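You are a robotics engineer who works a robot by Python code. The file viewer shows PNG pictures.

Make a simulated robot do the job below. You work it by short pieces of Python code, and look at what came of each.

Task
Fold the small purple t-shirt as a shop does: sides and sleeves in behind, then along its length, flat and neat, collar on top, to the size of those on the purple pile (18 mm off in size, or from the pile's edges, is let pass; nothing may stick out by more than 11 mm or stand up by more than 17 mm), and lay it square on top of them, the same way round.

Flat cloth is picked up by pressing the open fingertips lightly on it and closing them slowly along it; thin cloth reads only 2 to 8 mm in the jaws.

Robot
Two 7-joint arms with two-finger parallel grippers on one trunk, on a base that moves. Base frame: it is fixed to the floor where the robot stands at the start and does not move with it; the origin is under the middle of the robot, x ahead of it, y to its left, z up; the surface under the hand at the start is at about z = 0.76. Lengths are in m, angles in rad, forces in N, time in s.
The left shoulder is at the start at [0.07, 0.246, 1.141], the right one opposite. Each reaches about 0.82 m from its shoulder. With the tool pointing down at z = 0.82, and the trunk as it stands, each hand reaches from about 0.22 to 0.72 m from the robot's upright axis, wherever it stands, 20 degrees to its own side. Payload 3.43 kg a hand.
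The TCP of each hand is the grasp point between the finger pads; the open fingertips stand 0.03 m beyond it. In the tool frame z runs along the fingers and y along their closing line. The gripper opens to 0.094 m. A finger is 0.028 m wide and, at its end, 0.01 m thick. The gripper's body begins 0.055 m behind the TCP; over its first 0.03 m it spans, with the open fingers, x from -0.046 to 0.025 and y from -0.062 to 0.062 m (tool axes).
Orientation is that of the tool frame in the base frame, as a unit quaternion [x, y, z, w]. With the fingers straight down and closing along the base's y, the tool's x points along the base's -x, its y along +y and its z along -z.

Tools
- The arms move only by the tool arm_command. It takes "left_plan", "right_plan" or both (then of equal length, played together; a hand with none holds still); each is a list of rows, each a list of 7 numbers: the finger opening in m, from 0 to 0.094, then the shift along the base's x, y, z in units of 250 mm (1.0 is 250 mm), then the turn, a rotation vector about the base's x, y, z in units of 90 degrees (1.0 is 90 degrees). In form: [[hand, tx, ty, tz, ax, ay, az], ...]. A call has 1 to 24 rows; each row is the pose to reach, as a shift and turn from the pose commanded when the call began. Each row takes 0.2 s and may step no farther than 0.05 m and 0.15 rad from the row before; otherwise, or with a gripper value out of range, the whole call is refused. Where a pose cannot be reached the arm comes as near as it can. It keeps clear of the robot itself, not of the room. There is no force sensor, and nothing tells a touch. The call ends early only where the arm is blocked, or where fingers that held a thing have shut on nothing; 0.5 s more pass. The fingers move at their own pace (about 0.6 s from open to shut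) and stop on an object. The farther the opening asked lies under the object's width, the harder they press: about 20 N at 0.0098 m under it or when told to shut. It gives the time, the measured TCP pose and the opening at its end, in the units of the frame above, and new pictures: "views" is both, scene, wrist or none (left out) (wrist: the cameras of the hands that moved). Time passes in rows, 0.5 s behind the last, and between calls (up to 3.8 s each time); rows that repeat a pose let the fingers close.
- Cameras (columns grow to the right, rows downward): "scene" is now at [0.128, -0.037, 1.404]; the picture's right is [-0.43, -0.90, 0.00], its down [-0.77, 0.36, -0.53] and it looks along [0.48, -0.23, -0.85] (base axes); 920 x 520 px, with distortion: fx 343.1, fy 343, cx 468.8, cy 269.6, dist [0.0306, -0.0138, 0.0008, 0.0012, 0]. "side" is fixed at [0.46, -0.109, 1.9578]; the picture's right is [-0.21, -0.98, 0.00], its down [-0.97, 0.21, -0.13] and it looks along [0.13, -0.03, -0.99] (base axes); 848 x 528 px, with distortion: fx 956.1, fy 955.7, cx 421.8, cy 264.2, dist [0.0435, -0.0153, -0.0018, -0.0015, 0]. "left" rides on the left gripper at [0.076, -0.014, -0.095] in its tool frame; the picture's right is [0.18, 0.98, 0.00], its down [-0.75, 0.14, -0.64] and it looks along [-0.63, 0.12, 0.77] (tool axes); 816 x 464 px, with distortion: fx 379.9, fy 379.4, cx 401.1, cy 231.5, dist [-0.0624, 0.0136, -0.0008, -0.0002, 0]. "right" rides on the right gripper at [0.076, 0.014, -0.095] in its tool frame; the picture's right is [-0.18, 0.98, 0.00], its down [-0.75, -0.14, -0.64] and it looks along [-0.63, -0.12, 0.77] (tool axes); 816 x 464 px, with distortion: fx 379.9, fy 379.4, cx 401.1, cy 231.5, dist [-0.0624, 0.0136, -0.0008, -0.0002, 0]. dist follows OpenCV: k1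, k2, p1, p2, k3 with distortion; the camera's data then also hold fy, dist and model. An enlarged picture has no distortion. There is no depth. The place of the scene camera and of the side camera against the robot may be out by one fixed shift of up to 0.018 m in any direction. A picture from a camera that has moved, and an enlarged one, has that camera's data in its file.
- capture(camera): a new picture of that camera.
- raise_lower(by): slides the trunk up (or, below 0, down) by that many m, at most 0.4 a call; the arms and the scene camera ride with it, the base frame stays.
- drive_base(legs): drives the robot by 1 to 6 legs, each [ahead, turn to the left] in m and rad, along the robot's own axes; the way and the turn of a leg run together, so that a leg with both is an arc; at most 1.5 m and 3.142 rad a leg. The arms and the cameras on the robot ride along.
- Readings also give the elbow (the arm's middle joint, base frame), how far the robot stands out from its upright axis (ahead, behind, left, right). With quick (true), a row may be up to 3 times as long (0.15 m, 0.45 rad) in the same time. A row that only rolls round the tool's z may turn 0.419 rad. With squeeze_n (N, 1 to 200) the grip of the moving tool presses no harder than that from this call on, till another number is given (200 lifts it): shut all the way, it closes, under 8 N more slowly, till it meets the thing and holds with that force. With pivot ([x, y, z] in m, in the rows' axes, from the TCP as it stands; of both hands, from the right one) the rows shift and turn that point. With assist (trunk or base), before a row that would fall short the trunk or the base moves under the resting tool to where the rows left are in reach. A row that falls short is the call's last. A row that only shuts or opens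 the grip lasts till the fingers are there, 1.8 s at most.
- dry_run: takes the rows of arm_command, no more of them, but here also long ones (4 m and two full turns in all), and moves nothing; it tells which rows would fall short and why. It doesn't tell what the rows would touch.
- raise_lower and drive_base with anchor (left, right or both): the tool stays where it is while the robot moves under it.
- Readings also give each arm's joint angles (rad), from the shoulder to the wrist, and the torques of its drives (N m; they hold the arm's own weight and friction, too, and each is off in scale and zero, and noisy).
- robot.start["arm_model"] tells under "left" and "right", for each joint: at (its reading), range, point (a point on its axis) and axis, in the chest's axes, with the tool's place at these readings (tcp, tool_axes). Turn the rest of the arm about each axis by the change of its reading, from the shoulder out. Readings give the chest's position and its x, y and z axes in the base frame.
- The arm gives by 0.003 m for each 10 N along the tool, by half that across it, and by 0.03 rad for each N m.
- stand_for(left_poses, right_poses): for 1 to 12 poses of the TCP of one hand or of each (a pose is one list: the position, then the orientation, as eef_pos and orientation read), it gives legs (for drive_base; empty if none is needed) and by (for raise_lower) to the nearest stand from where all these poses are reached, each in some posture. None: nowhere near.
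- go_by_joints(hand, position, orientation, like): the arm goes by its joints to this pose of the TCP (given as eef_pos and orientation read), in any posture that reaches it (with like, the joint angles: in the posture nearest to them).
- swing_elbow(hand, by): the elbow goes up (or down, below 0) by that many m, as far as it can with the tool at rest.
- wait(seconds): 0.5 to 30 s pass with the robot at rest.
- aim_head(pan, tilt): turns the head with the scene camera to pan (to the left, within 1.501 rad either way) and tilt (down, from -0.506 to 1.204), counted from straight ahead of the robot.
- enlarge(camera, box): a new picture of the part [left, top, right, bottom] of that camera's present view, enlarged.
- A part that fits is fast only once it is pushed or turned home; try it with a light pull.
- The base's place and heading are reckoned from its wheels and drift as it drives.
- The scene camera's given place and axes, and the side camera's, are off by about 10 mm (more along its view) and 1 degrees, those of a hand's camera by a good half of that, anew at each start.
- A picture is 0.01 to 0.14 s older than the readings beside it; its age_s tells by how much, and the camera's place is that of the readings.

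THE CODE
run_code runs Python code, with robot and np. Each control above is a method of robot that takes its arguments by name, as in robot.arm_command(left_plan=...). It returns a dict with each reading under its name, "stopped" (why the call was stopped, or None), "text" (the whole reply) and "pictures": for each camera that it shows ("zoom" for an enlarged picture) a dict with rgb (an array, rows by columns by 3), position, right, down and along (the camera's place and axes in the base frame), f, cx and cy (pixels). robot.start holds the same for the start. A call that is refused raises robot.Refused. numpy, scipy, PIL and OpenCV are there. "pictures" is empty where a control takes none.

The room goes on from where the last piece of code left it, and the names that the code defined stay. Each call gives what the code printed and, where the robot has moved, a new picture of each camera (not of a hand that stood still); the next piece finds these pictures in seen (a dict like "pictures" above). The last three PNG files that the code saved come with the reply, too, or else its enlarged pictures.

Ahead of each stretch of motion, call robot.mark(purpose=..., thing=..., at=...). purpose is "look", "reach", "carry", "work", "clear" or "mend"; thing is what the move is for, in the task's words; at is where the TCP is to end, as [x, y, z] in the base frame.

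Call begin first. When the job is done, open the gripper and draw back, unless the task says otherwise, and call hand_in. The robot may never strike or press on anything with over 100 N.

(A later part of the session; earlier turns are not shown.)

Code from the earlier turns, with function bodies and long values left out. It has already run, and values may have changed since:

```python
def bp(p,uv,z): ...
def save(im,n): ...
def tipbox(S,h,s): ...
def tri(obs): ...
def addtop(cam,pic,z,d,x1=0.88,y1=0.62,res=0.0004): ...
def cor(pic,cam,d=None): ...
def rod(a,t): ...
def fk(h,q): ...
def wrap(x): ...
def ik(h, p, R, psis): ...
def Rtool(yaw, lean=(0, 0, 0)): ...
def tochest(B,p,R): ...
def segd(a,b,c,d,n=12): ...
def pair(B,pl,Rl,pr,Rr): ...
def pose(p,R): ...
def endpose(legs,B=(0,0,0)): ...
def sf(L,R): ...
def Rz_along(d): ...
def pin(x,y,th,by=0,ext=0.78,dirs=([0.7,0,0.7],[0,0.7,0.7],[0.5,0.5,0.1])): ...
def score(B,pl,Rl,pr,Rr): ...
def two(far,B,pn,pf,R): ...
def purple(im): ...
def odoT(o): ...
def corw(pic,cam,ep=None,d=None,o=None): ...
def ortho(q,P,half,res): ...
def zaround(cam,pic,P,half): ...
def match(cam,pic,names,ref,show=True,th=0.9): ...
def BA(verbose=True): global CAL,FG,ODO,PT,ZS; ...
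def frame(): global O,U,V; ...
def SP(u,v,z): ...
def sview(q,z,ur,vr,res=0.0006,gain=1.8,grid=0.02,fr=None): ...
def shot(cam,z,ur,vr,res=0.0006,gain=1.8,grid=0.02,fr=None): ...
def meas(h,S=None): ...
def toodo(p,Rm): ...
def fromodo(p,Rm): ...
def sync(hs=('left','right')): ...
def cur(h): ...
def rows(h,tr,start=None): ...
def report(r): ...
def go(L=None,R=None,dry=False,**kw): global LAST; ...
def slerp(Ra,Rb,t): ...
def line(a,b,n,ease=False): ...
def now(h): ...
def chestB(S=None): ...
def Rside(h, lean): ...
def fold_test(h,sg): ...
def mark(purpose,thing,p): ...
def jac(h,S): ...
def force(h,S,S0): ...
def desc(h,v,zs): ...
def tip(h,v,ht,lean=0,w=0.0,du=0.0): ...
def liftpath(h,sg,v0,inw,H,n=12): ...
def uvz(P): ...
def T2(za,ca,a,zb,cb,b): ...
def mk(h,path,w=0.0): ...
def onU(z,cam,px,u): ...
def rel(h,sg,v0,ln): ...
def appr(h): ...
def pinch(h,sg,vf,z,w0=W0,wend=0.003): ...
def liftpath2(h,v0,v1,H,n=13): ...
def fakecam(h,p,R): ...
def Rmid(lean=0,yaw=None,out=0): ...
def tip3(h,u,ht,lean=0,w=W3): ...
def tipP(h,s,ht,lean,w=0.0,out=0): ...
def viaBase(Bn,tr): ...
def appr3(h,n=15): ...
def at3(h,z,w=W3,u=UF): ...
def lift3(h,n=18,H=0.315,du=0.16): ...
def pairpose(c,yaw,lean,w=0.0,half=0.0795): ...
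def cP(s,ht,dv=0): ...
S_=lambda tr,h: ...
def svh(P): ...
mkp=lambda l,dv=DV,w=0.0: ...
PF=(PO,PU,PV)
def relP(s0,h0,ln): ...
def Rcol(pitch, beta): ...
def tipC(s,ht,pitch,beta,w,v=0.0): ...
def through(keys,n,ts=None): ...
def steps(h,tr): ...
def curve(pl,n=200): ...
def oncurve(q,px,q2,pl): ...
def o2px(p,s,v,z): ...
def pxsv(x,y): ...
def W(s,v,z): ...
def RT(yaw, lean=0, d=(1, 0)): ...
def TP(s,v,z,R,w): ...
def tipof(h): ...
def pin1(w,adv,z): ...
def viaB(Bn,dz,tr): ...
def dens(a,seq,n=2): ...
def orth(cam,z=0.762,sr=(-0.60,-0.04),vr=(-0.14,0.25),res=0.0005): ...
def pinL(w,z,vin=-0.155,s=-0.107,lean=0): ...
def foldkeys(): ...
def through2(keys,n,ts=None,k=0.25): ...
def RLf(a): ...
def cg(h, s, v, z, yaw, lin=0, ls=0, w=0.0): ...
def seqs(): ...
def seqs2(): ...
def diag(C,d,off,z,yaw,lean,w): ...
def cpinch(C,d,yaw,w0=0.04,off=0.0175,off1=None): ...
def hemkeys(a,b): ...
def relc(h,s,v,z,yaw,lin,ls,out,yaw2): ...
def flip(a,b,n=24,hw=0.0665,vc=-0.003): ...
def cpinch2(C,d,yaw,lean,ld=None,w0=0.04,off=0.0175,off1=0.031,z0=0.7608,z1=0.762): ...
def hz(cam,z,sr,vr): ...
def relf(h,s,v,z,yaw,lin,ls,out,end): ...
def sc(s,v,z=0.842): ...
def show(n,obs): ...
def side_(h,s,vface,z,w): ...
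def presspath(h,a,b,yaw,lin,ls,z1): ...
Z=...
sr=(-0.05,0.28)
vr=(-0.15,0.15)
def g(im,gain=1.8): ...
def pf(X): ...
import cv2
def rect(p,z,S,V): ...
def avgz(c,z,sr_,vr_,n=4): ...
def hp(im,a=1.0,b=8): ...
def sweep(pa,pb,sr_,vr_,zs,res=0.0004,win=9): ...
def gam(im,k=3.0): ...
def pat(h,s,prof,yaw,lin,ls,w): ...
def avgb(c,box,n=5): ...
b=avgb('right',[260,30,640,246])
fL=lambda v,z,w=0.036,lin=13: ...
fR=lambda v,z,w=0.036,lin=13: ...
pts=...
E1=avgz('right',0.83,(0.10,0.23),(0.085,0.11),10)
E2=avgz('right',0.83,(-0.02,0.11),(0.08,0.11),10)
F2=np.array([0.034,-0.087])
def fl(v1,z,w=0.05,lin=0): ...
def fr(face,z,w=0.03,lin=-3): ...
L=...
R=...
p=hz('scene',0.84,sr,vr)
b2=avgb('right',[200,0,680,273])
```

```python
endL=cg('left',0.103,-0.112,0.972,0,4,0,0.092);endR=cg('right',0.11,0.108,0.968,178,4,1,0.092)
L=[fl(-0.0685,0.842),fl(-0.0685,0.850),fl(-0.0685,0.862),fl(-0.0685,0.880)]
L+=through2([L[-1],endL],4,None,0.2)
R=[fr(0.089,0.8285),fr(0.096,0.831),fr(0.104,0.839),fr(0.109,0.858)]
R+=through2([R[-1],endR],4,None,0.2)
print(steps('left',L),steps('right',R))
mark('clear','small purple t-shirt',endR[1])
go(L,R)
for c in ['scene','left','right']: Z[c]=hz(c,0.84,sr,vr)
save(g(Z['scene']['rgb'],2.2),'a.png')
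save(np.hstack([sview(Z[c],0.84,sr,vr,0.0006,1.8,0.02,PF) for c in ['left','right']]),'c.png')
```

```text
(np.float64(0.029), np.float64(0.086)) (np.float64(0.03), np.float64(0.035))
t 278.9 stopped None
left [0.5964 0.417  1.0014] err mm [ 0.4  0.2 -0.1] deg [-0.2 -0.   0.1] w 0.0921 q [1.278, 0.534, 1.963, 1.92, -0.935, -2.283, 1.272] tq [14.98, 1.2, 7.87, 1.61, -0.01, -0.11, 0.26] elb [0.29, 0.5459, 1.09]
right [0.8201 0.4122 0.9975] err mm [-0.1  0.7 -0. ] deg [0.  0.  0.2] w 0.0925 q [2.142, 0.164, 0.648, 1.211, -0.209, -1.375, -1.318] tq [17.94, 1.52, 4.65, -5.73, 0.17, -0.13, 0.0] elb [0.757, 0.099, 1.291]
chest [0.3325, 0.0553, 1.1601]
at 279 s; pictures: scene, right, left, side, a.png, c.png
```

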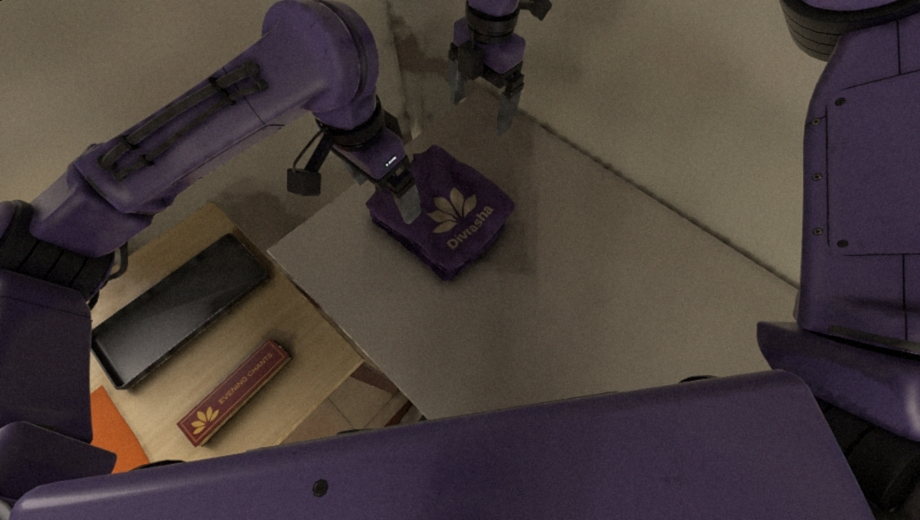

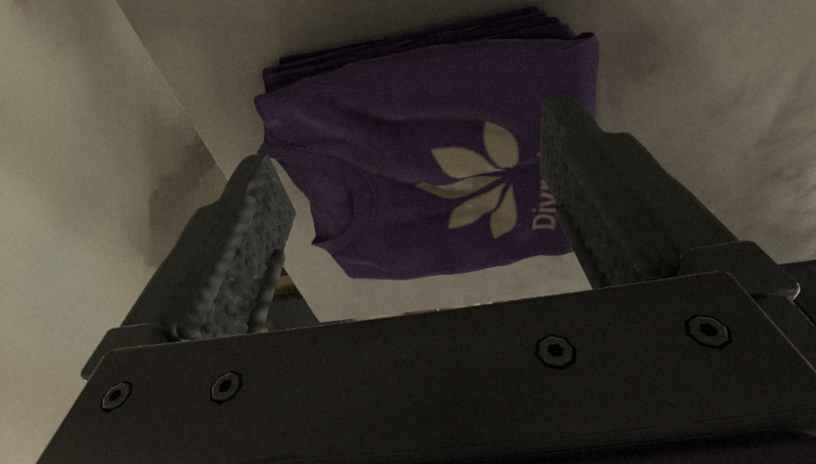

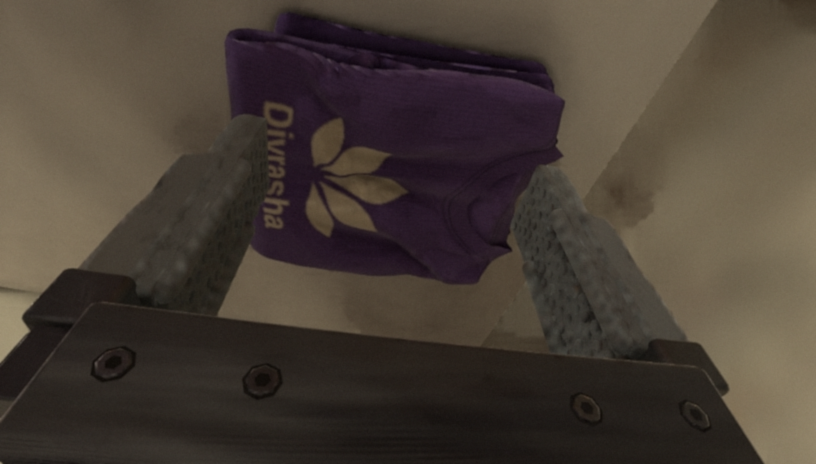

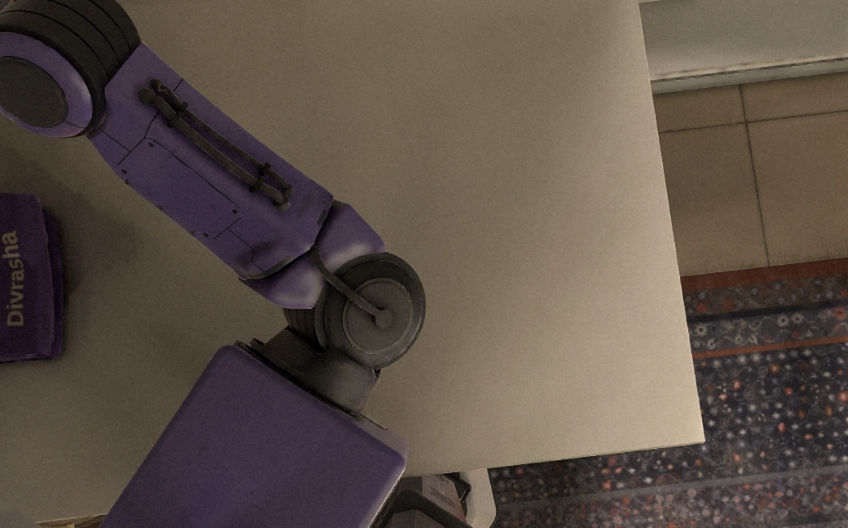

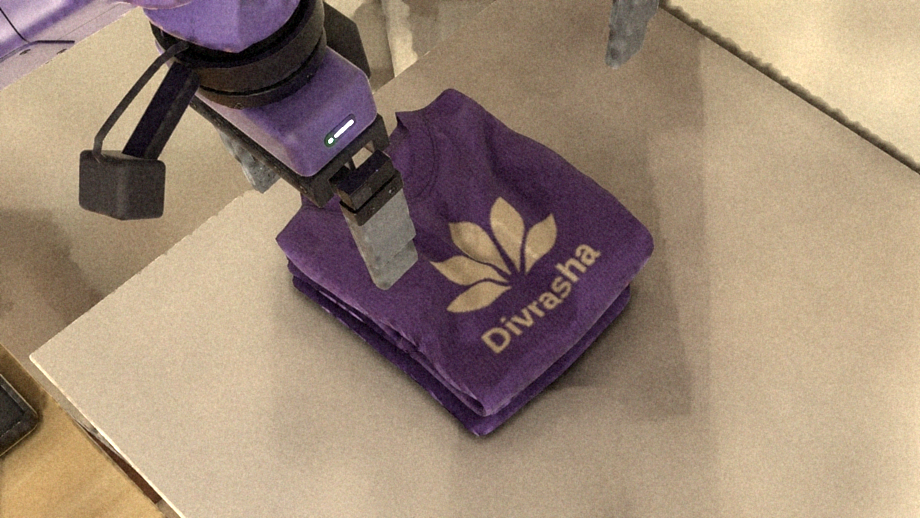

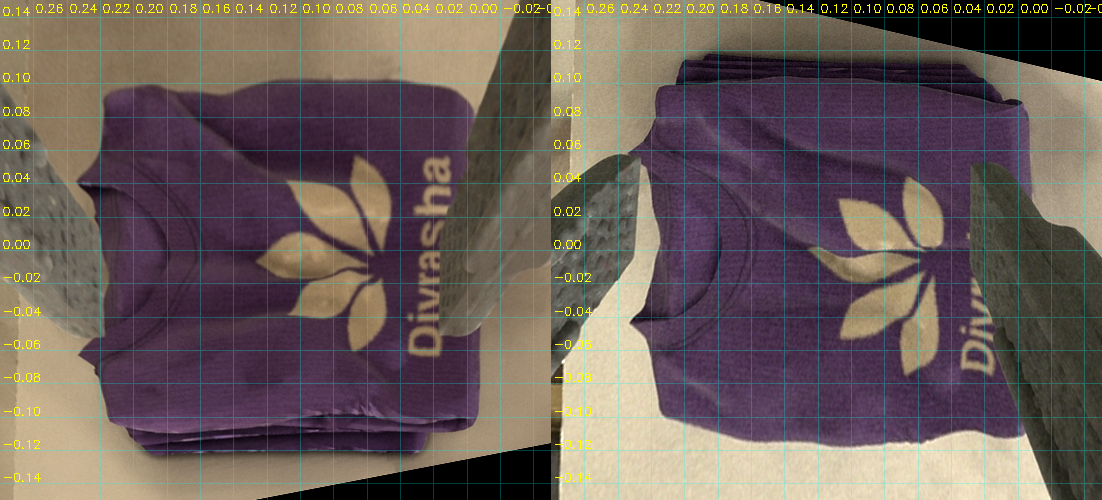

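```python
def hmap(sr3,vr3,prs,n=8,ds=30,dv=20,thr=0.45,win=9):
    A={c:avgz(c,0.848,sr3,vr3,n) for c in set(sum(prs,()))}
    zs=np.arange(0.829,0.870,0.0005);out={}
    for pr in prs:
        ss,vv,H,Q=sweep(A[pr[0]],A[pr[1]],sr3,vr3,zs,win=win);out[pr]=(ss,vv,H,Q)
        print(pr);print('      ',' '.join('%7.3f'%s for s in ss[12::ds]))
        for j in range(12,len(vv),dv):
            print('%6.3f'%vv[j],' '.join('%3d(%2d)'%(round(H[j,i]*1000),Q[j,i]*100) if Q[j,i]>thr else '   -   ' for i in range(12,len(ss),ds)))
    return A,out
A,oa=hmap((0.0,0.21),(-0.11,-0.01),[('left','scene'),('left','right')])
C,oc=hmap((0.0,0.21),(-0.01,0.11),[('left','scene')],n=10,win=10)
C['right']=avgz('right',0.84,(0.0,0.22),(0.0,0.11),6)
save(gam(A['left']['rgb'],2.6),'a.png');save(gam(A['right']['rgb'],2.2),'b.png');save(gam(C['right']['rgb'],2.6),'c.png')
```

```text
right 3.1754907300610875
scene 2.7419933131889653
left 1.322673259572529
('left', 'scene')
         0.205   0.193   0.181   0.169   0.157   0.145   0.133   0.121   0.109   0.097   0.085   0.073   0.061   0.049   0.037   0.025   0.013   0.001
-0.015    -       -       -       -       -       -    841(47) 837(58) 838(63) 840(81) 839(90) 842(80) 840(80) 840(65) 840(56) 843(83)    -       -   
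-0.023    -       -       -       -       -       -    842(58) 842(67) 854(47) 843(62) 841(82) 847(60) 844(66) 843(57) 843(50) 844(84)    -       -   
-0.031    -       -       -       -       -       -       -    842(65) 842(72) 844(86) 840(67) 848(71) 850(80) 846(75) 845(71) 845(88)    -       -   
-0.039    -       -       -       -       -       -       -       -    845(63) 845(84) 843(85) 846(89) 848(77) 847(81) 845(88) 845(90)    -       -   
-0.047    -       -       -       -       -       -       -       -    849(47) 848(82) 846(80) 846(90) 848(64) 849(71) 845(89) 845(90)    -       -   
-0.055 837(63)    -       -       -       -       -       -       -       -    852(49) 850(46) 848(87) 851(85) 851(72) 846(87) 846(87)    -       -   
-0.063 839(70) 841(53)    -       -       -       -       -       -    829(50) 855(74)    -    849(81) 850(90) 850(81) 846(79) 846(87) 848(76) 848(70)
-0.071 841(70) 844(68) 846(52) 849(50)    -       -       -       -       -    855(69) 855(72)    -    849(55) 849(79) 846(75) 846(88) 849(81) 848(85)
-0.079 840(65) 841(79) 846(66) 849(63) 851(70)    -       -       -       -    857(69) 855(74) 856(60)    -    849(61) 846(78) 846(76) 850(85) 848(73)
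-0.087 841(75) 841(72) 845(62) 850(77) 851(80) 852(83)    -       -       -    857(86) 856(78) 856(70) 857(54)    -    847(71) 848(67) 850(82) 848(81)
-0.095 842(76) 843(75) 846(73) 849(76) 851(82) 852(84) 853(80) 855(73) 857(76) 857(83) 856(80) 855(59)    -    851(47) 849(77) 849(71) 851(83) 849(70)
-0.103 844(47) 829(78) 833(85) 829(81) 831(87) 841(83) 848(86) 845(84) 829(71) 829(72) 855(46) 853(49)    -    829(55) 843(59) 847(66) 849(81) 843(58)
('left', 'right')
         0.205   0.193   0.181   0.169   0.157   0.145   0.133   0.121   0.109   0.097   0.085   0.073   0.061   0.049   0.037   0.025   0.013   0.001
-0.015 840(55)    -       -       -    848(45) 830(48) 832(47)    -       -    841(52) 830(68) 829(50) 833(50) 867(57) 862(64)    -       -       -   
-0.023    -       -       -    843(68) 843(59) 830(55)    -       -       -       -    844(49)    -    834(45) 840(63) 860(47)    -       -       -   
-0.031    -       -       -       -       -       -       -    841(48)    -    845(63)    -       -    849(56) 840(84)    -    855(75)    -       -   
-0.039 839(51) 839(67)    -       -    840(56)    -       -       -       -       -    845(57) 845(52) 849(60) 841(61) 845(55) 846(66)    -       -   
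-0.047 838(65) 839(81) 839(64)    -       -       -    869(50)    -       -    848(59) 846(53) 848(60) 851(59) 852(78) 845(54) 846(62)    -       -   
-0.055 862(71) 839(72)    -       -       -       -       -       -       -       -       -    842(68) 850(69) 851(60) 846(49) 845(78)    -       -   
-0.063    -       -       -       -       -       -       -    854(61) 855(55)    -       -    849(49) 849(70)    -    846(51) 845(76)    -       -   
-0.071    -       -       -       -       -    853(54)    -    854(48)    -       -       -       -       -       -       -    845(63)    -       -   
-0.079    -       -       -       -       -    852(46)    -       -    839(49) 839(50) 830(45)    -       -       -       -       -       -       -   
-0.087    -       -       -       -       -    852(45)    -       -    831(51) 857(46)    -       -       -       -       -       -       -       -   
-0.095    -       -       -       -       -       -       -       -       -       -       -       -       -       -       -       -       -       -   
-0.103    -       -       -       -       -       -       -    849(61)    -       -       -       -       -       -       -       -    849(59)    -   
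scene 2.7373880868446085
left 3.4060137126746124
('left', 'scene')
         0.205   0.193   0.181   0.169   0.157   0.145   0.133   0.121   0.109   0.097   0.085   0.073   0.061   0.049   0.037   0.025   0.013   0.001
 0.105 840(84) 842(81) 840(63) 838(83) 837(82) 834(89) 838(79) 841(87) 842(93) 843(88) 844(74) 844(90) 844(83) 845(71)    -       -       -    830(49)
 0.097 840(81) 842(77) 840(57) 838(62) 838(75) 834(78) 838(71) 840(78) 842(79) 843(74) 844(75) 844(91) 844(85) 845(85) 846(79) 847(84) 848(66)    -   
 0.089 841(55)    -       -       -       -       -       -       -       -       -       -       -    842(48) 845(57) 846(57) 847(68) 847(65) 843(54)
 0.081    -       -       -    844(50) 842(50)    -    867(48)    -       -       -       -       -       -       -       -       -       -       -   
 0.073    -       -       -       -       -    841(50)    -       -    850(63) 852(48) 853(59) 854(57)    -       -    851(47) 851(57) 849(53)    -   
 0.065    -    838(56) 839(51)    -       -    841(59)    -       -    848(50) 849(45) 851(53) 854(57) 854(48)    -       -    845(54) 850(50)    -   
 0.057 838(54) 839(60) 838(59)    -       -       -       -       -       -       -       -    862(54)    -    855(56) 854(47) 852(60) 851(52)    -   
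 0.049 838(69) 838(70) 838(55) 839(48)    -       -       -       -       -       -    842(46) 846(51) 848(74) 854(49) 854(61) 853(74) 852(54)    -   
 0.041 837(62) 837(64) 837(65) 839(52)    -       -    857(46)    -       -    846(59)    -    846(70) 848(90) 848(71) 854(62) 854(75) 853(72)    -   
 0.033    -    835(63) 835(71) 836(64)    -    833(48) 858(47)    -       -    846(84) 848(81) 848(64) 848(78) 848(91) 853(49) 854(79) 853(74)    -   
 0.025 835(56)    -    834(68) 835(85)    -       -    849(49) 851(54) 852(63)    -    849(76) 851(80) 851(76) 848(88) 849(46) 853(78) 852(73)    -   
 0.017    -       -    833(69) 834(83) 834(67)    -       -       -    852(72) 853(86) 851(49) 851(84) 851(83) 849(85) 849(65) 851(78) 852(50)    -   
 0.009    -       -    834(61) 834(78) 834(84) 836(45)    -       -    850(63) 852(76) 846(67) 842(54) 849(54) 848(65) 847(45) 848(63)    -       -   
 0.001    -       -       -    834(60) 835(74) 833(49) 834(58) 839(73) 846(80) 848(86) 844(74) 841(84) 840(68) 840(53) 840(45) 842(64)    -       -   
-0.007    -       -       -       -    837(65)    -    835(55) 836(90) 851(74) 846(61) 830(66) 839(91) 838(88) 838(53) 839(53) 842(77)    -       -   
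right 4.475138657496404
at 279 s; pictures: a.png, b.png, c.png
```

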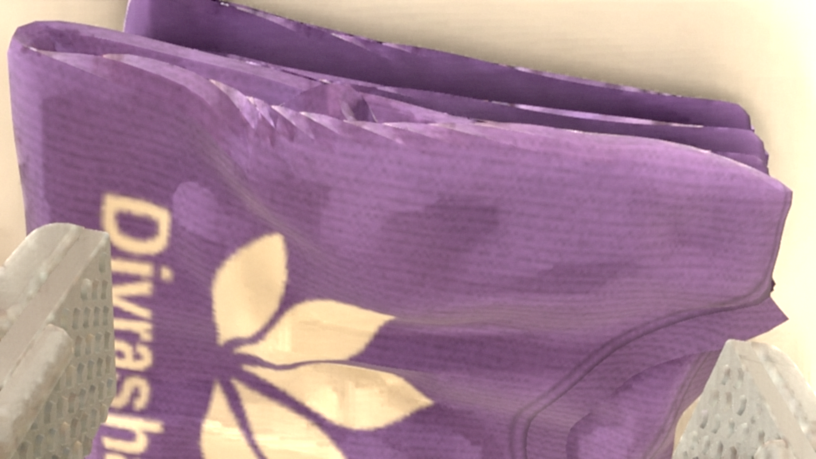

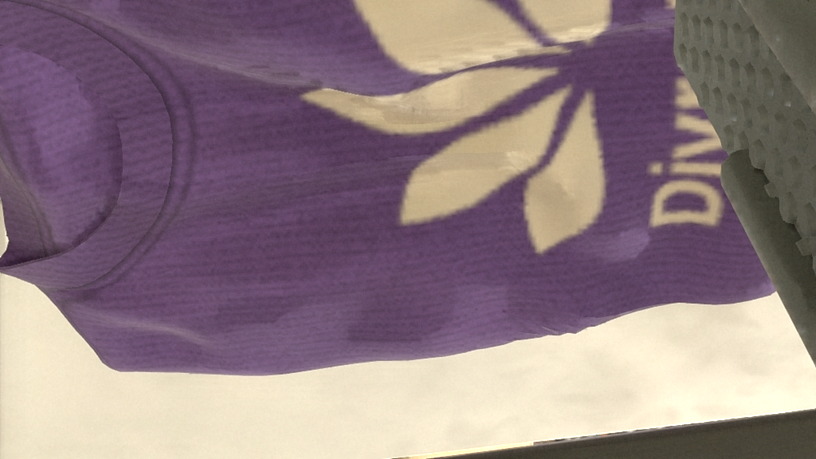

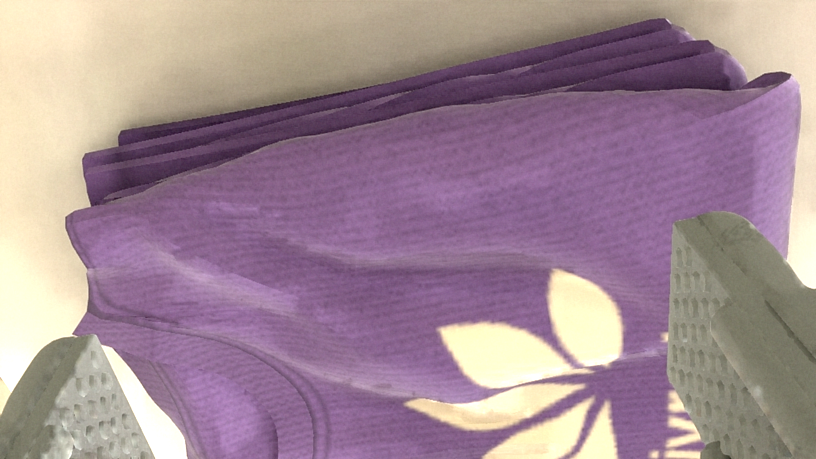

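```python
farR=[(70,215),(130,192),(200,166),(280,141),(350,127),(420,110),(500,100),(580,90),(660,88),(740,90),(785,73)]
zf=[0.835,0.837,0.836,0.834,0.835,0.838,0.840,0.841,0.842,0.843,0.840]
print('far ',[pf(bp(C['right'],np.array([p],float),z)[0])[:2].round(3).tolist() for p,z in zip(farR,zf)])
nearL=[(790,192),(720,157),(650,141),(580,132),(500,123),(430,120),(380,121),(290,110),(210,80),(130,55),(30,21)]
zn=[0.835,0.841,0.844,0.846,0.849,0.851,0.852,0.852,0.849,0.846,0.835]
print('near',[pf(bp(A['left'],np.array([p],float),z)[0])[:2].round(3).tolist() for p,z in zip(nearL,zn)])
print('hem half near',[pf(bp(A['left'],np.array([p],float),0.829)[0])[:2].round(3).tolist() for p in [(130,38),(230,58),(340,81),(430,108)]])
print('sleeve tip',pf(bp(A['left'],np.array([(335,83)],float),0.843)[0]).round(3))
print('pile far top',[pf(bp(C['right'],np.array([p],float),0.812)[0])[:2].round(3).tolist() for p in [(100,203),(200,160),(560,85),(700,55)]])
print('pile far bottom',[pf(bp(C['right'],np.array([p],float),0.768)[0])[:2].round(3).tolist() for p in [(122,130),(400,82),(660,19)]])
print('pile near bottom',[pf(bp(A['left'],np.array([p],float),0.768)[0])[:2].round(3).tolist() for p in [(250,10),(500,65),(740,103)]])
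```

```text
far  [[0.216, 0.096], [0.193, 0.099], [0.169, 0.102], [0.143, 0.102], [0.121, 0.102], [0.1, 0.103], [0.077, 0.101], [0.055, 0.099], [0.033, 0.094], [0.012, 0.089], [-0.001, 0.09]]
near [[0.216, -0.101], [0.189, -0.108], [0.167, -0.11], [0.147, -0.109], [0.125, -0.108], [0.106, -0.106], [0.093, -0.104], [0.07, -0.102], [0.048, -0.105], [0.027, -0.106], [-0.001, -0.105]]
hem half near [[0.023, -0.104], [0.05, -0.104], [0.081, -0.104], [0.107, -0.102]]
sleeve tip [ 0.08  -0.108  0.843]
pile far top [[0.215, 0.09], [0.175, 0.095], [0.056, 0.091], [0.014, 0.09]]
pile far bottom [[0.213, 0.098], [0.107, 0.09], [0.015, 0.089]]
pile near bottom [[0.046, -0.1], [0.132, -0.099], [0.218, -0.103]]
at 279 s; pictures: none, as the robot has not moved
```

```python
sd=avgb('side',[0,170,120,390],8)
print(sd['rgb'].shape)
im=np.hstack([sview(sd,z,(-0.03,0.07),(-0.13,0.13),0.0003,2.6,0.01,PF) for z in (0.845,0.80,0.772)])
save(im,'a.png')
```

```text
(527, 848, 3)
at 279 s; pictures: a.png
```

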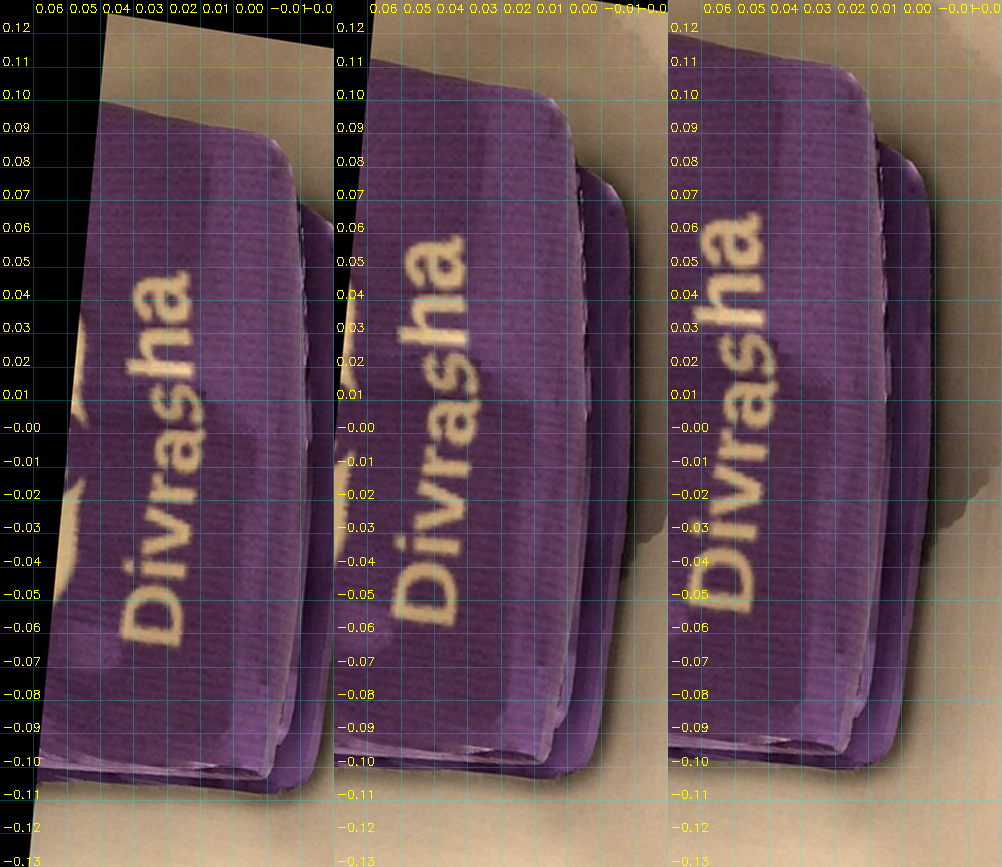

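```python
def fl2(face,z,w=0.03,lin=-3): return cg('left',0.160,face-0.014,z,0,lin,0,w)
def fr2(face,z,w=0.036,lin=-3): return cg('right',0.133,face+0.014,z,180,lin,3,w)
L=through2([now('left'),fl2(-0.120,0.89,0.04,-1),fl2(-0.122,0.842)],6,[0,0.6,1],0.25)+[fl2(-0.119,0.832),fl2(-0.113,0.830),fl2(-0.107,0.830),fl2(-0.102,0.830),fl2(-0.098,0.830),fl2(-0.095,0.830),fl2(-0.093,0.830)]
R=through2([now('right'),fr2(0.113,0.89,0.045,-1),fr2(0.115,0.84)],6,[0,0.6,1],0.25)+[fr2(0.112,0.830),fr2(0.106,0.8285),fr2(0.099,0.8285),fr2(0.093,0.8285),fr2(0.088,0.8285),fr2(0.085,0.8287),fr2(0.083,0.8288)]
print(len(L),len(R),steps('left',L),steps('right',R))
for t in (L[-1],R[-1]):
    for sg in (-1,1): print(pf(t[1]+0.0296*t[2][:,2]+sg*(t[0]/2+0.005)*t[2][:,1]).round(4))
r=go(L,R,dry=True)
if 'every row' in r['text']:
    mark('work','small purple t-shirt: square both long edges to the pile',R[-1][1])
    go(L,R)
    p=hz('scene',0.84,sr,vr);save(g(p['rgb'],2.2),'a.png')
```

```text
13 13 (np.float64(0.031), np.float64(0.027)) (np.float64(0.025), np.float64(0.032))
[ 0.14  -0.107  0.83 ]
[ 0.18  -0.107  0.83 ]
[0.156 0.097 0.83 ]
[0.11   0.097  0.8276]
dry: every row is in reach
t 282.0 stopped None
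left [0.6073 0.4731 0.8595] err mm [-0.3 -0.2 -0.1] deg [-0.2 -0.1  0. ] w 0.0302 q [0.986, 0.466, 1.979, 1.627, -1.307, -2.182, 0.927] tq [15.68, 0.25, 7.44, 4.02, -0.12, 0.01, 0.19] elb [0.287, 0.517, 1.015]
right [0.8074 0.4347 0.8584] err mm [0.7 0.5 0.1] deg [0.1 0.2 0. ] w 0.0362 q [1.906, 0.003, 0.541, 1.148, -0.443, -1.016, -1.347] tq [18.45, 0.99, 3.86, -4.82, 0.03, 0.02, 0.02] elb [0.743, 0.149, 1.226]
chest [0.3325, 0.0552, 1.1598]
at 282 s; pictures: scene, right, left, side, a.png
```

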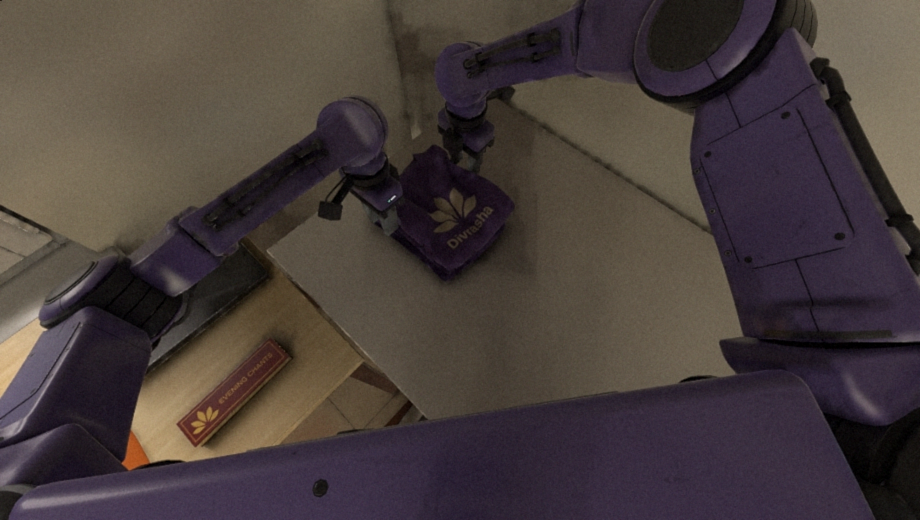

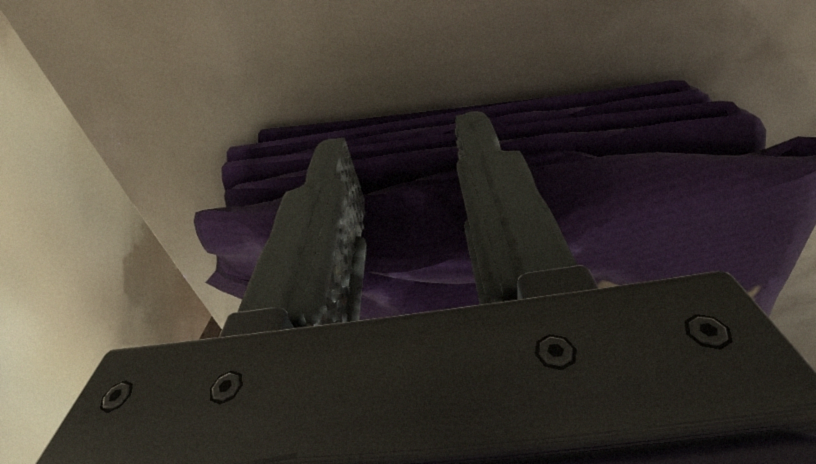

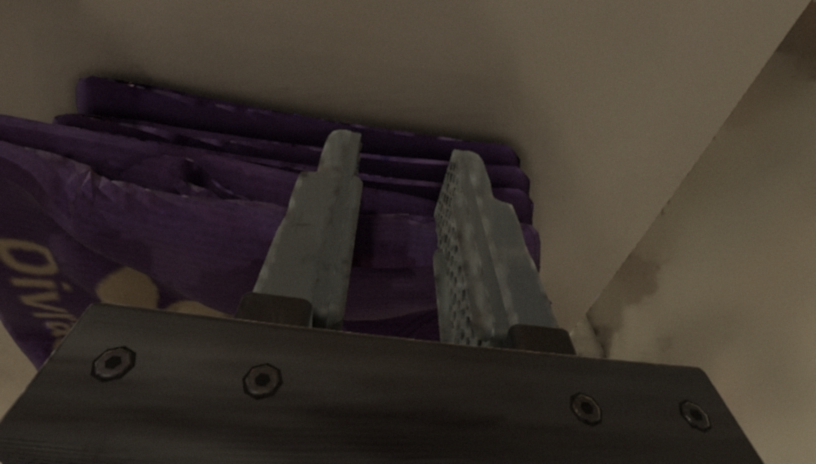

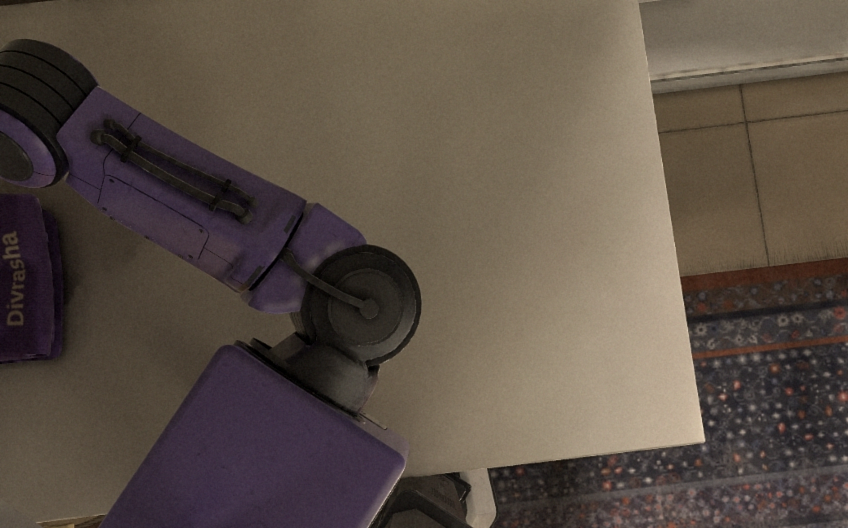

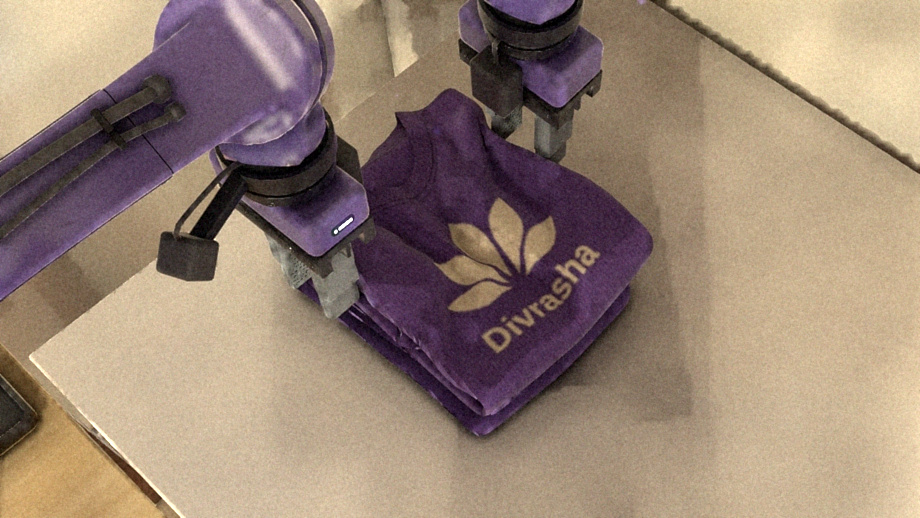

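```python
endL=cg('left',0.115,-0.135,0.985,0,6,0,0.092);endR=cg('right',0.11,0.125,0.98,178,6,2,0.092)
L=[fl2(-0.098,0.8305),fl2(-0.105,0.833),fl2(-0.112,0.842),fl2(-0.116,0.862)]
L+=through2([L[-1],endL],4,None,0.2)
R=[fr2(0.089,0.8295),fr2(0.096,0.832),fr2(0.104,0.840),fr2(0.109,0.860)]
R+=through2([R[-1],endR],4,None,0.2)
print(steps('left',L),steps('right',R))
mark('clear','small purple t-shirt',endR[1])
go(L,R)
for c in ['scene','left','right']: Z[c]=hz(c,0.84,sr,vr)
save(g(Z['scene']['rgb'],2.2),'a.png')
save(np.hstack([sview(Z[c],0.84,sr,vr,0.0006,1.8,0.02,PF) for c in ['left','right']]),'c.png')
```

```text
(np.float64(0.035), np.float64(0.042)) (np.float64(0.033), np.float64(0.044))
t 284.1 stopped None
left [0.5726 0.4308 1.0141] err mm [-0.1  0.7 -0.3] deg [ 0.1 -0.1  0.2] w 0.0921 q [1.258, 0.635, 2.021, 2.011, -0.913, -2.285, 1.258] tq [14.28, 1.77, 7.7, 1.75, -0.04, -0.03, 0.28] elb [0.261, 0.554, 1.091]
right [0.8382 0.4112 1.0096] err mm [0.  1.1 0.2] deg [-0.1  0.1  0.2] w 0.0917 q [2.126, 0.192, 0.658, 1.143, -0.162, -1.436, -1.36] tq [17.48, 0.76, 4.8, -5.65, 0.16, -0.07, 0.02] elb [0.763, 0.095, 1.286]
chest [0.3324, 0.0555, 1.1597]
at 284 s; pictures: scene, right, left, side, a.png, c.png
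```

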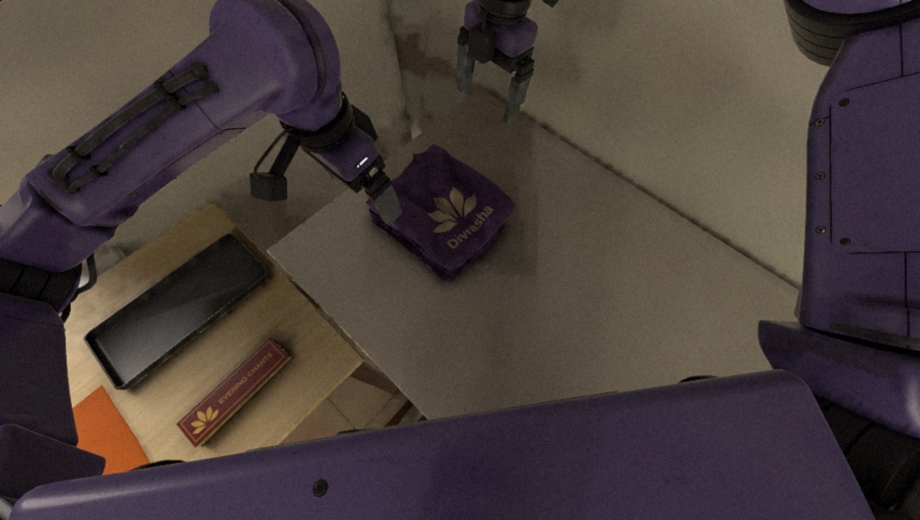

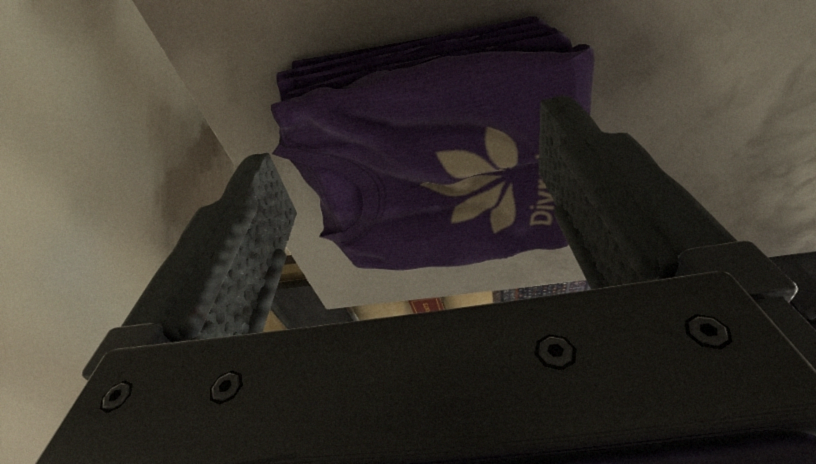

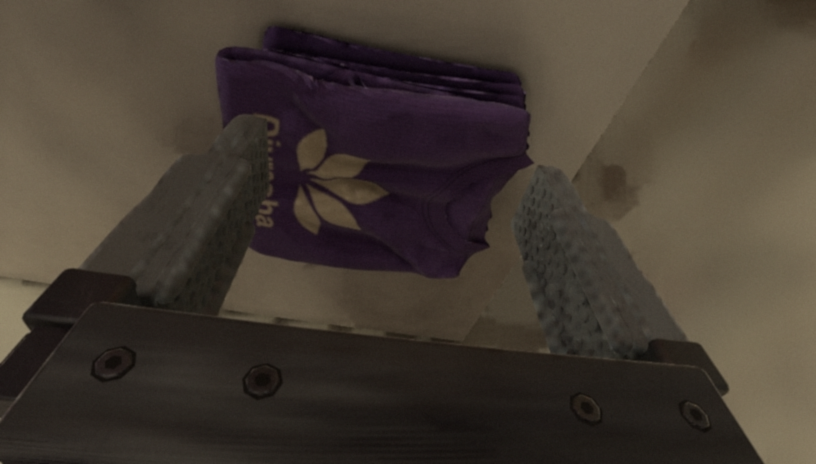

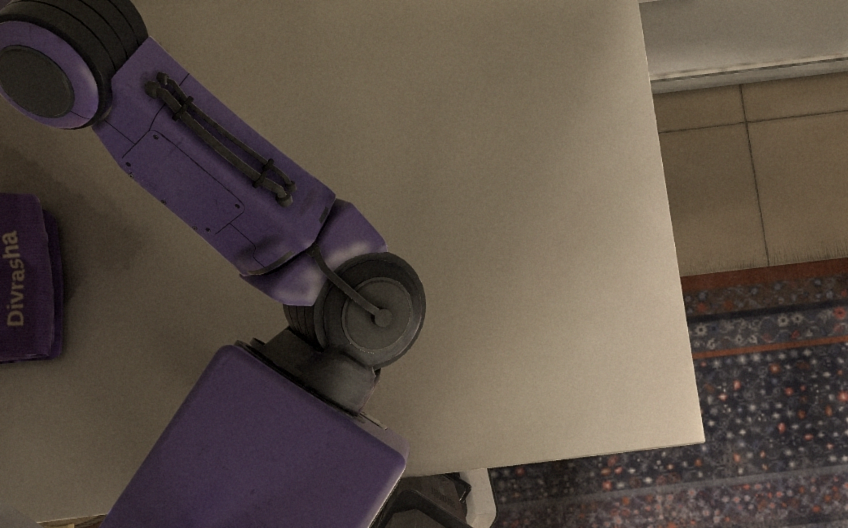

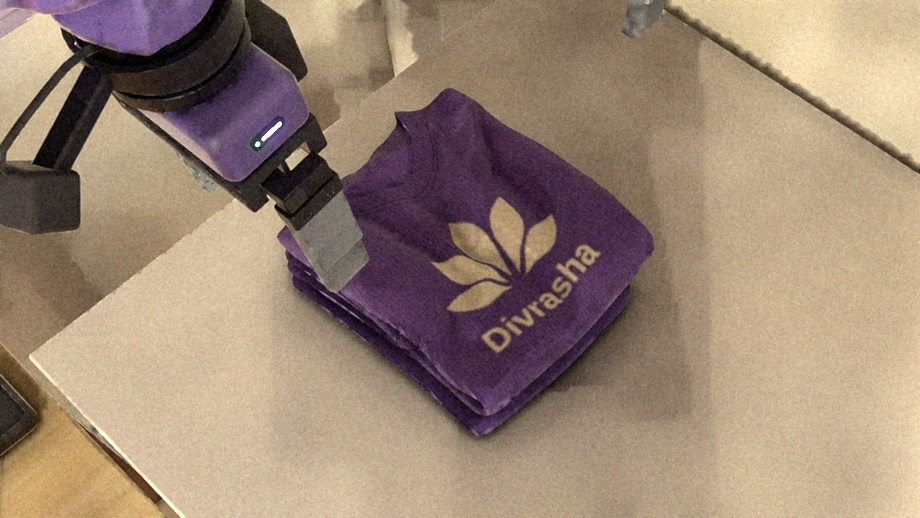

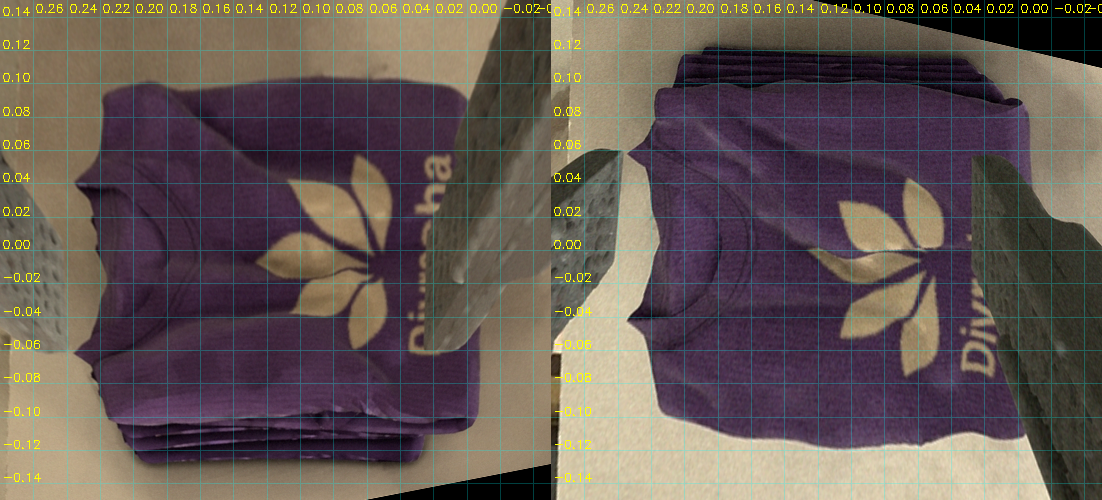

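```python
A,oa=hmap((0.0,0.22),(-0.11,-0.01),[('left','scene'),('left','right')])
C,oc=hmap((0.0,0.22),(-0.01,0.11),[('left','scene')],n=10,win=10)
C['right']=avgz('right',0.84,(0.0,0.22),(0.0,0.11),6)
save(gam(A['left']['rgb'],2.6),'a.png');save(gam(A['right']['rgb'],2.2),'b.png');save(gam(C['right']['rgb'],2.6),'c.png')
```

```text
right 3.2801228516097796
scene 2.7387310447093056
left 2.077087516197474
('left', 'scene')
         0.215   0.203   0.191   0.179   0.167   0.155   0.143   0.131   0.119   0.107   0.095   0.083   0.071   0.059   0.047   0.035   0.023   0.011
-0.015    -    841(69)    -    843(68) 843(77) 843(65)    -       -       -    839(71) 842(77) 842(90) 842(81) 840(86) 840(70) 841(57)    -       -   
-0.023    -    841(66) 840(46) 843(77) 844(89) 844(71) 843(64) 844(75) 844(53)    -    843(77) 843(77) 846(60) 843(78) 843(46) 844(58)    -       -   
-0.031    -    839(72) 840(55) 841(79) 842(73) 841(71) 842(75) 842(72) 842(71) 843(81) 844(83) 846(52) 848(79) 847(78) 846(73) 846(80)    -       -   
-0.039    -       -    838(59) 840(84) 839(73) 840(66) 840(69) 841(50)    -    846(63) 846(74) 844(81) 846(89) 848(71) 847(80) 846(90)    -       -   
-0.047    -       -       -    840(54) 840(52)    -       -       -       -    848(51) 848(86) 847(83) 846(90) 850(81) 849(64) 845(94)    -       -   
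-0.055    -       -       -       -       -    851(49) 853(45) 854(51) 855(48) 855(60)    -       -    848(86) 851(94) 850(66) 846(88)    -       -   
-0.063    -       -       -       -       -       -    854(62) 855(76) 856(85) 856(85) 856(65) 855(46) 849(80) 850(90) 850(71) 847(84)    -       -   
-0.071    -       -       -       -       -       -       -    855(83) 856(83) 857(83) 857(74) 856(71)    -    850(49) 849(62) 846(87) 847(80)    -   
-0.079    -       -       -       -       -       -       -    855(68) 857(73) 858(70) 858(73) 857(79) 857(60)    -       -    847(78) 848(58) 851(83)
-0.087    -       -       -       -       -       -       -    856(49) 857(74) 858(79) 858(89) 858(85) 858(68)    -       -    848(70) 850(68) 851(79)
-0.095 838(66)    -       -    832(53)    -       -       -    855(45) 857(64) 858(81) 857(76) 857(64)    -       -       -    849(75) 850(71) 851(75)
-0.103 838(57) 830(48) 835(77) 837(67)    -       -       -    853(51)    -       -    855(45) 853(49) 830(48)    -       -    848(49) 846(66) 851(76)
('left', 'right')
         0.215   0.203   0.191   0.179   0.167   0.155   0.143   0.131   0.119   0.107   0.095   0.083   0.071   0.059   0.047   0.035   0.023   0.011
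-0.015    -    869(63)    -       -       -       -    829(61)    -       -       -       -       -       -       -       -    861(55)    -       -   
-0.023 829(45)    -       -       -    844(73)    -    829(48)    -       -    849(55) 846(45) 835(56)    -       -    841(63)    -       -       -   
-0.031 869(65)    -       -       -       -    834(52) 840(48)    -    835(46)    -    845(54)    -       -       -    841(82)    -       -       -   
-0.039 836(50)    -       -       -       -    839(51) 840(56)    -       -       -    847(53) 845(50)    -    849(58) 841(61) 845(46)    -       -   
-0.047    -       -    838(65) 838(56)    -       -       -       -       -       -    848(58) 846(50) 849(59) 852(75) 852(62) 845(54)    -       -   
-0.055    -       -    838(47)    -       -       -       -       -       -       -       -       -    843(73) 851(61)    -    846(50) 833(46)    -   
-0.063    -       -       -       -       -       -       -       -    855(59)    -       -       -    849(50) 850(62)    -    846(52)    -       -   
-0.071    -       -       -       -       -       -       -       -       -       -       -       -       -       -       -       -    846(45)    -   
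-0.079    -       -       -       -       -       -    854(54)    -       -    841(48) 836(45) 833(51)    -       -       -       -       -       -   
-0.087    -       -       -       -       -       -       -    833(53)    -    834(55)    -       -       -       -       -       -       -       -   
-0.095 836(53)    -       -       -       -       -    847(48)    -       -       -       -       -       -       -       -       -       -       -   
-0.103    -       -       -       -       -       -       -       -       -       -       -       -       -    831(46) 843(46) 846(46)    -    849(57)
scene 2.740590901460467
left 5.631184409130391
('left', 'scene')
         0.215   0.203   0.191   0.179   0.167   0.155   0.143   0.131   0.119   0.107   0.095   0.083   0.071   0.059   0.047   0.035   0.023   0.011
 0.105 840(61) 843(74) 845(66) 843(58) 841(74) 843(63) 843(68) 843(75) 845(82) 845(81) 846(50) 847(59) 846(76) 846(68)    -       -       -       -   
 0.097 841(78) 843(84) 845(78) 843(68) 841(86) 843(87) 843(91) 844(89) 845(85) 846(86) 847(78) 847(83) 846(86) 846(84) 847(77) 848(87) 848(80) 868(51)
 0.089 842(59) 843(64) 845(49)    -       -    843(52) 843(54) 843(48)    -       -       -    848(45) 846(55) 846(45) 847(66) 848(75) 849(77) 848(57)
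 0.081 844(81)    -       -       -       -       -       -       -       -       -       -       -       -       -       -       -       -       -   
 0.073 843(63)    -       -       -       -    846(53)    -    848(54) 851(53) 853(62) 854(66) 855(69) 855(60)    -       -    852(63) 852(63) 850(45)
 0.065 834(54) 837(48) 839(57)    -       -       -    842(57)    -       -    834(47) 853(50) 854(48) 855(67) 855(67) 855(58) 853(52) 853(52) 851(47)
 0.057    -       -    839(62) 840(47)    -       -       -       -    843(50)    -       -       -    862(49) 855(61) 855(70) 854(63) 853(68)    -   
 0.049    -    840(67) 840(71) 840(57) 840(48)    -       -       -       -    842(60) 843(49) 844(53) 847(68) 848(64) 855(64) 855(73) 854(79)    -   
 0.041    -    838(63) 838(65) 838(55) 841(62)    -    850(48)    -       -       -       -       -    846(82) 848(89) 849(49) 855(83) 854(87) 853(57)
 0.033    -       -    836(77) 836(74)    -       -       -    852(57)    -       -    848(90) 849(76) 848(57) 848(87) 848(82) 855(75) 855(84) 853(49)
 0.025    -    836(49) 836(67) 835(79) 836(76)    -    847(49) 851(50) 853(59) 852(57)    -    850(81) 851(77) 850(58) 848(90) 852(59) 854(78)    -   
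 0.017    -    836(60) 834(45) 835(83) 835(89)    -       -       -    852(59) 853(86) 853(84) 851(50) 852(89) 851(81) 849(89) 850(76) 852(65)    -   
 0.009    -    838(70) 834(56) 834(64) 834(91) 834(81)    -       -    831(63) 852(69) 852(74) 846(61) 851(56) 849(51) 849(67) 849(53)    -       -   
 0.001    -    839(61) 835(51)    -    835(79) 834(77) 835(59) 836(67) 840(80) 849(82) 848(76) 844(70) 841(83) 840(62) 840(58) 841(52)    -       -   
-0.007    -    840(57)    -    840(51) 837(65) 836(55) 836(49) 836(82) 837(90) 853(74) 844(63) 842(72) 839(90) 838(91) 839(77) 840(72)    -       -   
right 2.992580310991499
at 284 s; pictures: a.png, b.png, c.png
```

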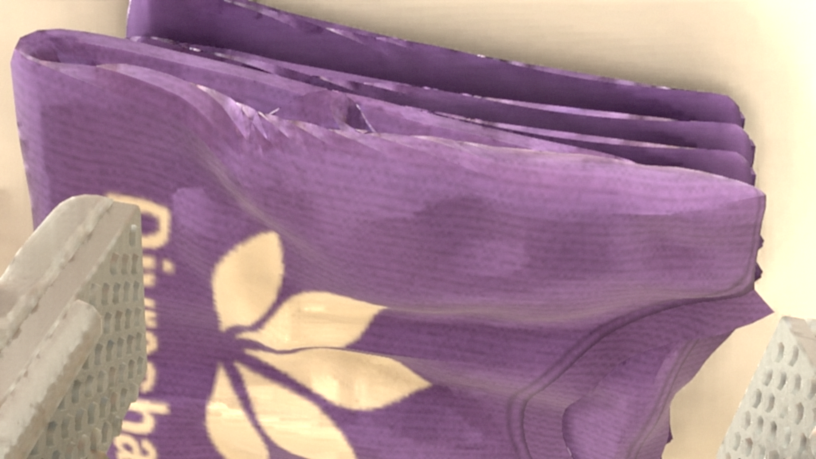

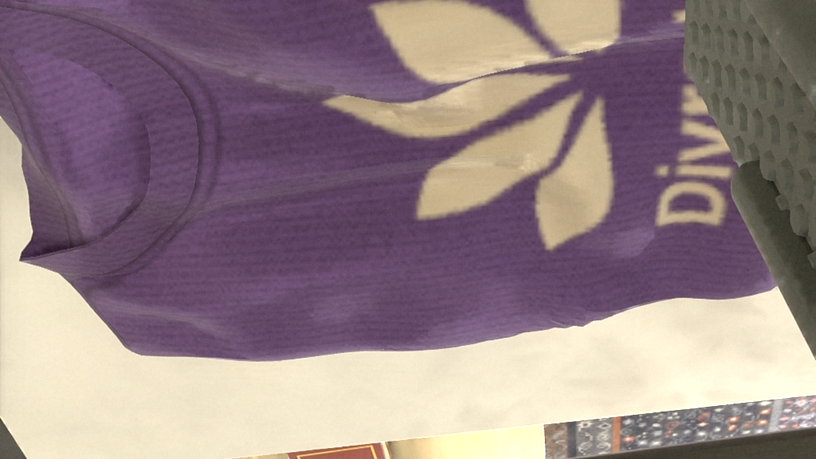

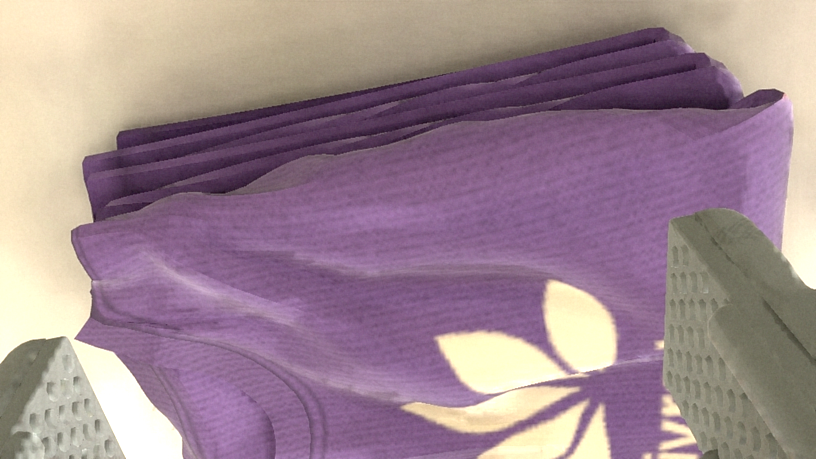

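```python
eL=cg('left',0.12,-0.205,1.02,5,6,0,0.092);eR=cg('right',0.02,0.135,1.035,178,6,2,0.092)
L=through2([now('left'),eL],4,None,0.4);R=through2([now('right'),eR],4,None,0.4)
print(steps('left',L),steps('right',R))
r=go(L,R,dry=True)
if 'every row' in r['text']:
    mark('clear','small purple t-shirt',eR[1])
    go(L,R)
    p=avgz('scene',0.83,sr,vr,4);save(g(p['rgb'],2.2),'a.png')
    save(sview(p,0.846,sr,vr,0.0005,2.0,0.02,PF),'b.png')
```

```text
(np.float64(0.023), np.float64(0.025)) (np.float64(0.03), np.float64(0.0))
dry: every row is in reach
t 285.6 stopped None
left [0.5039 0.439  1.0496] err mm [0.9 0.3 0.2] deg [0.1 0.1 0.1] w 0.0921 q [1.347, 0.874, 2.051, 2.21, -0.721, -2.281, 1.354] tq [12.62, 1.4, 6.96, -0.07, -0.02, -0.11, 0.26] elb [0.195, 0.565, 1.123]
right [0.8437 0.3207 1.0639] err mm [ 0.3  1.  -0.5] deg [ 0.  -0.   0.2] w 0.0917 q [2.412, 0.45, 0.604, 1.522, -0.223, -1.442, -1.33] tq [15.56, -0.57, 5.29, -5.06, 0.06, -0.01, -0.07] elb [0.775, 0.001, 1.339]
chest [0.3328, 0.0557, 1.1603]
scene 2.7392689273124056
at 286 s; pictures: scene, right, left, side, a.png, b.png
```

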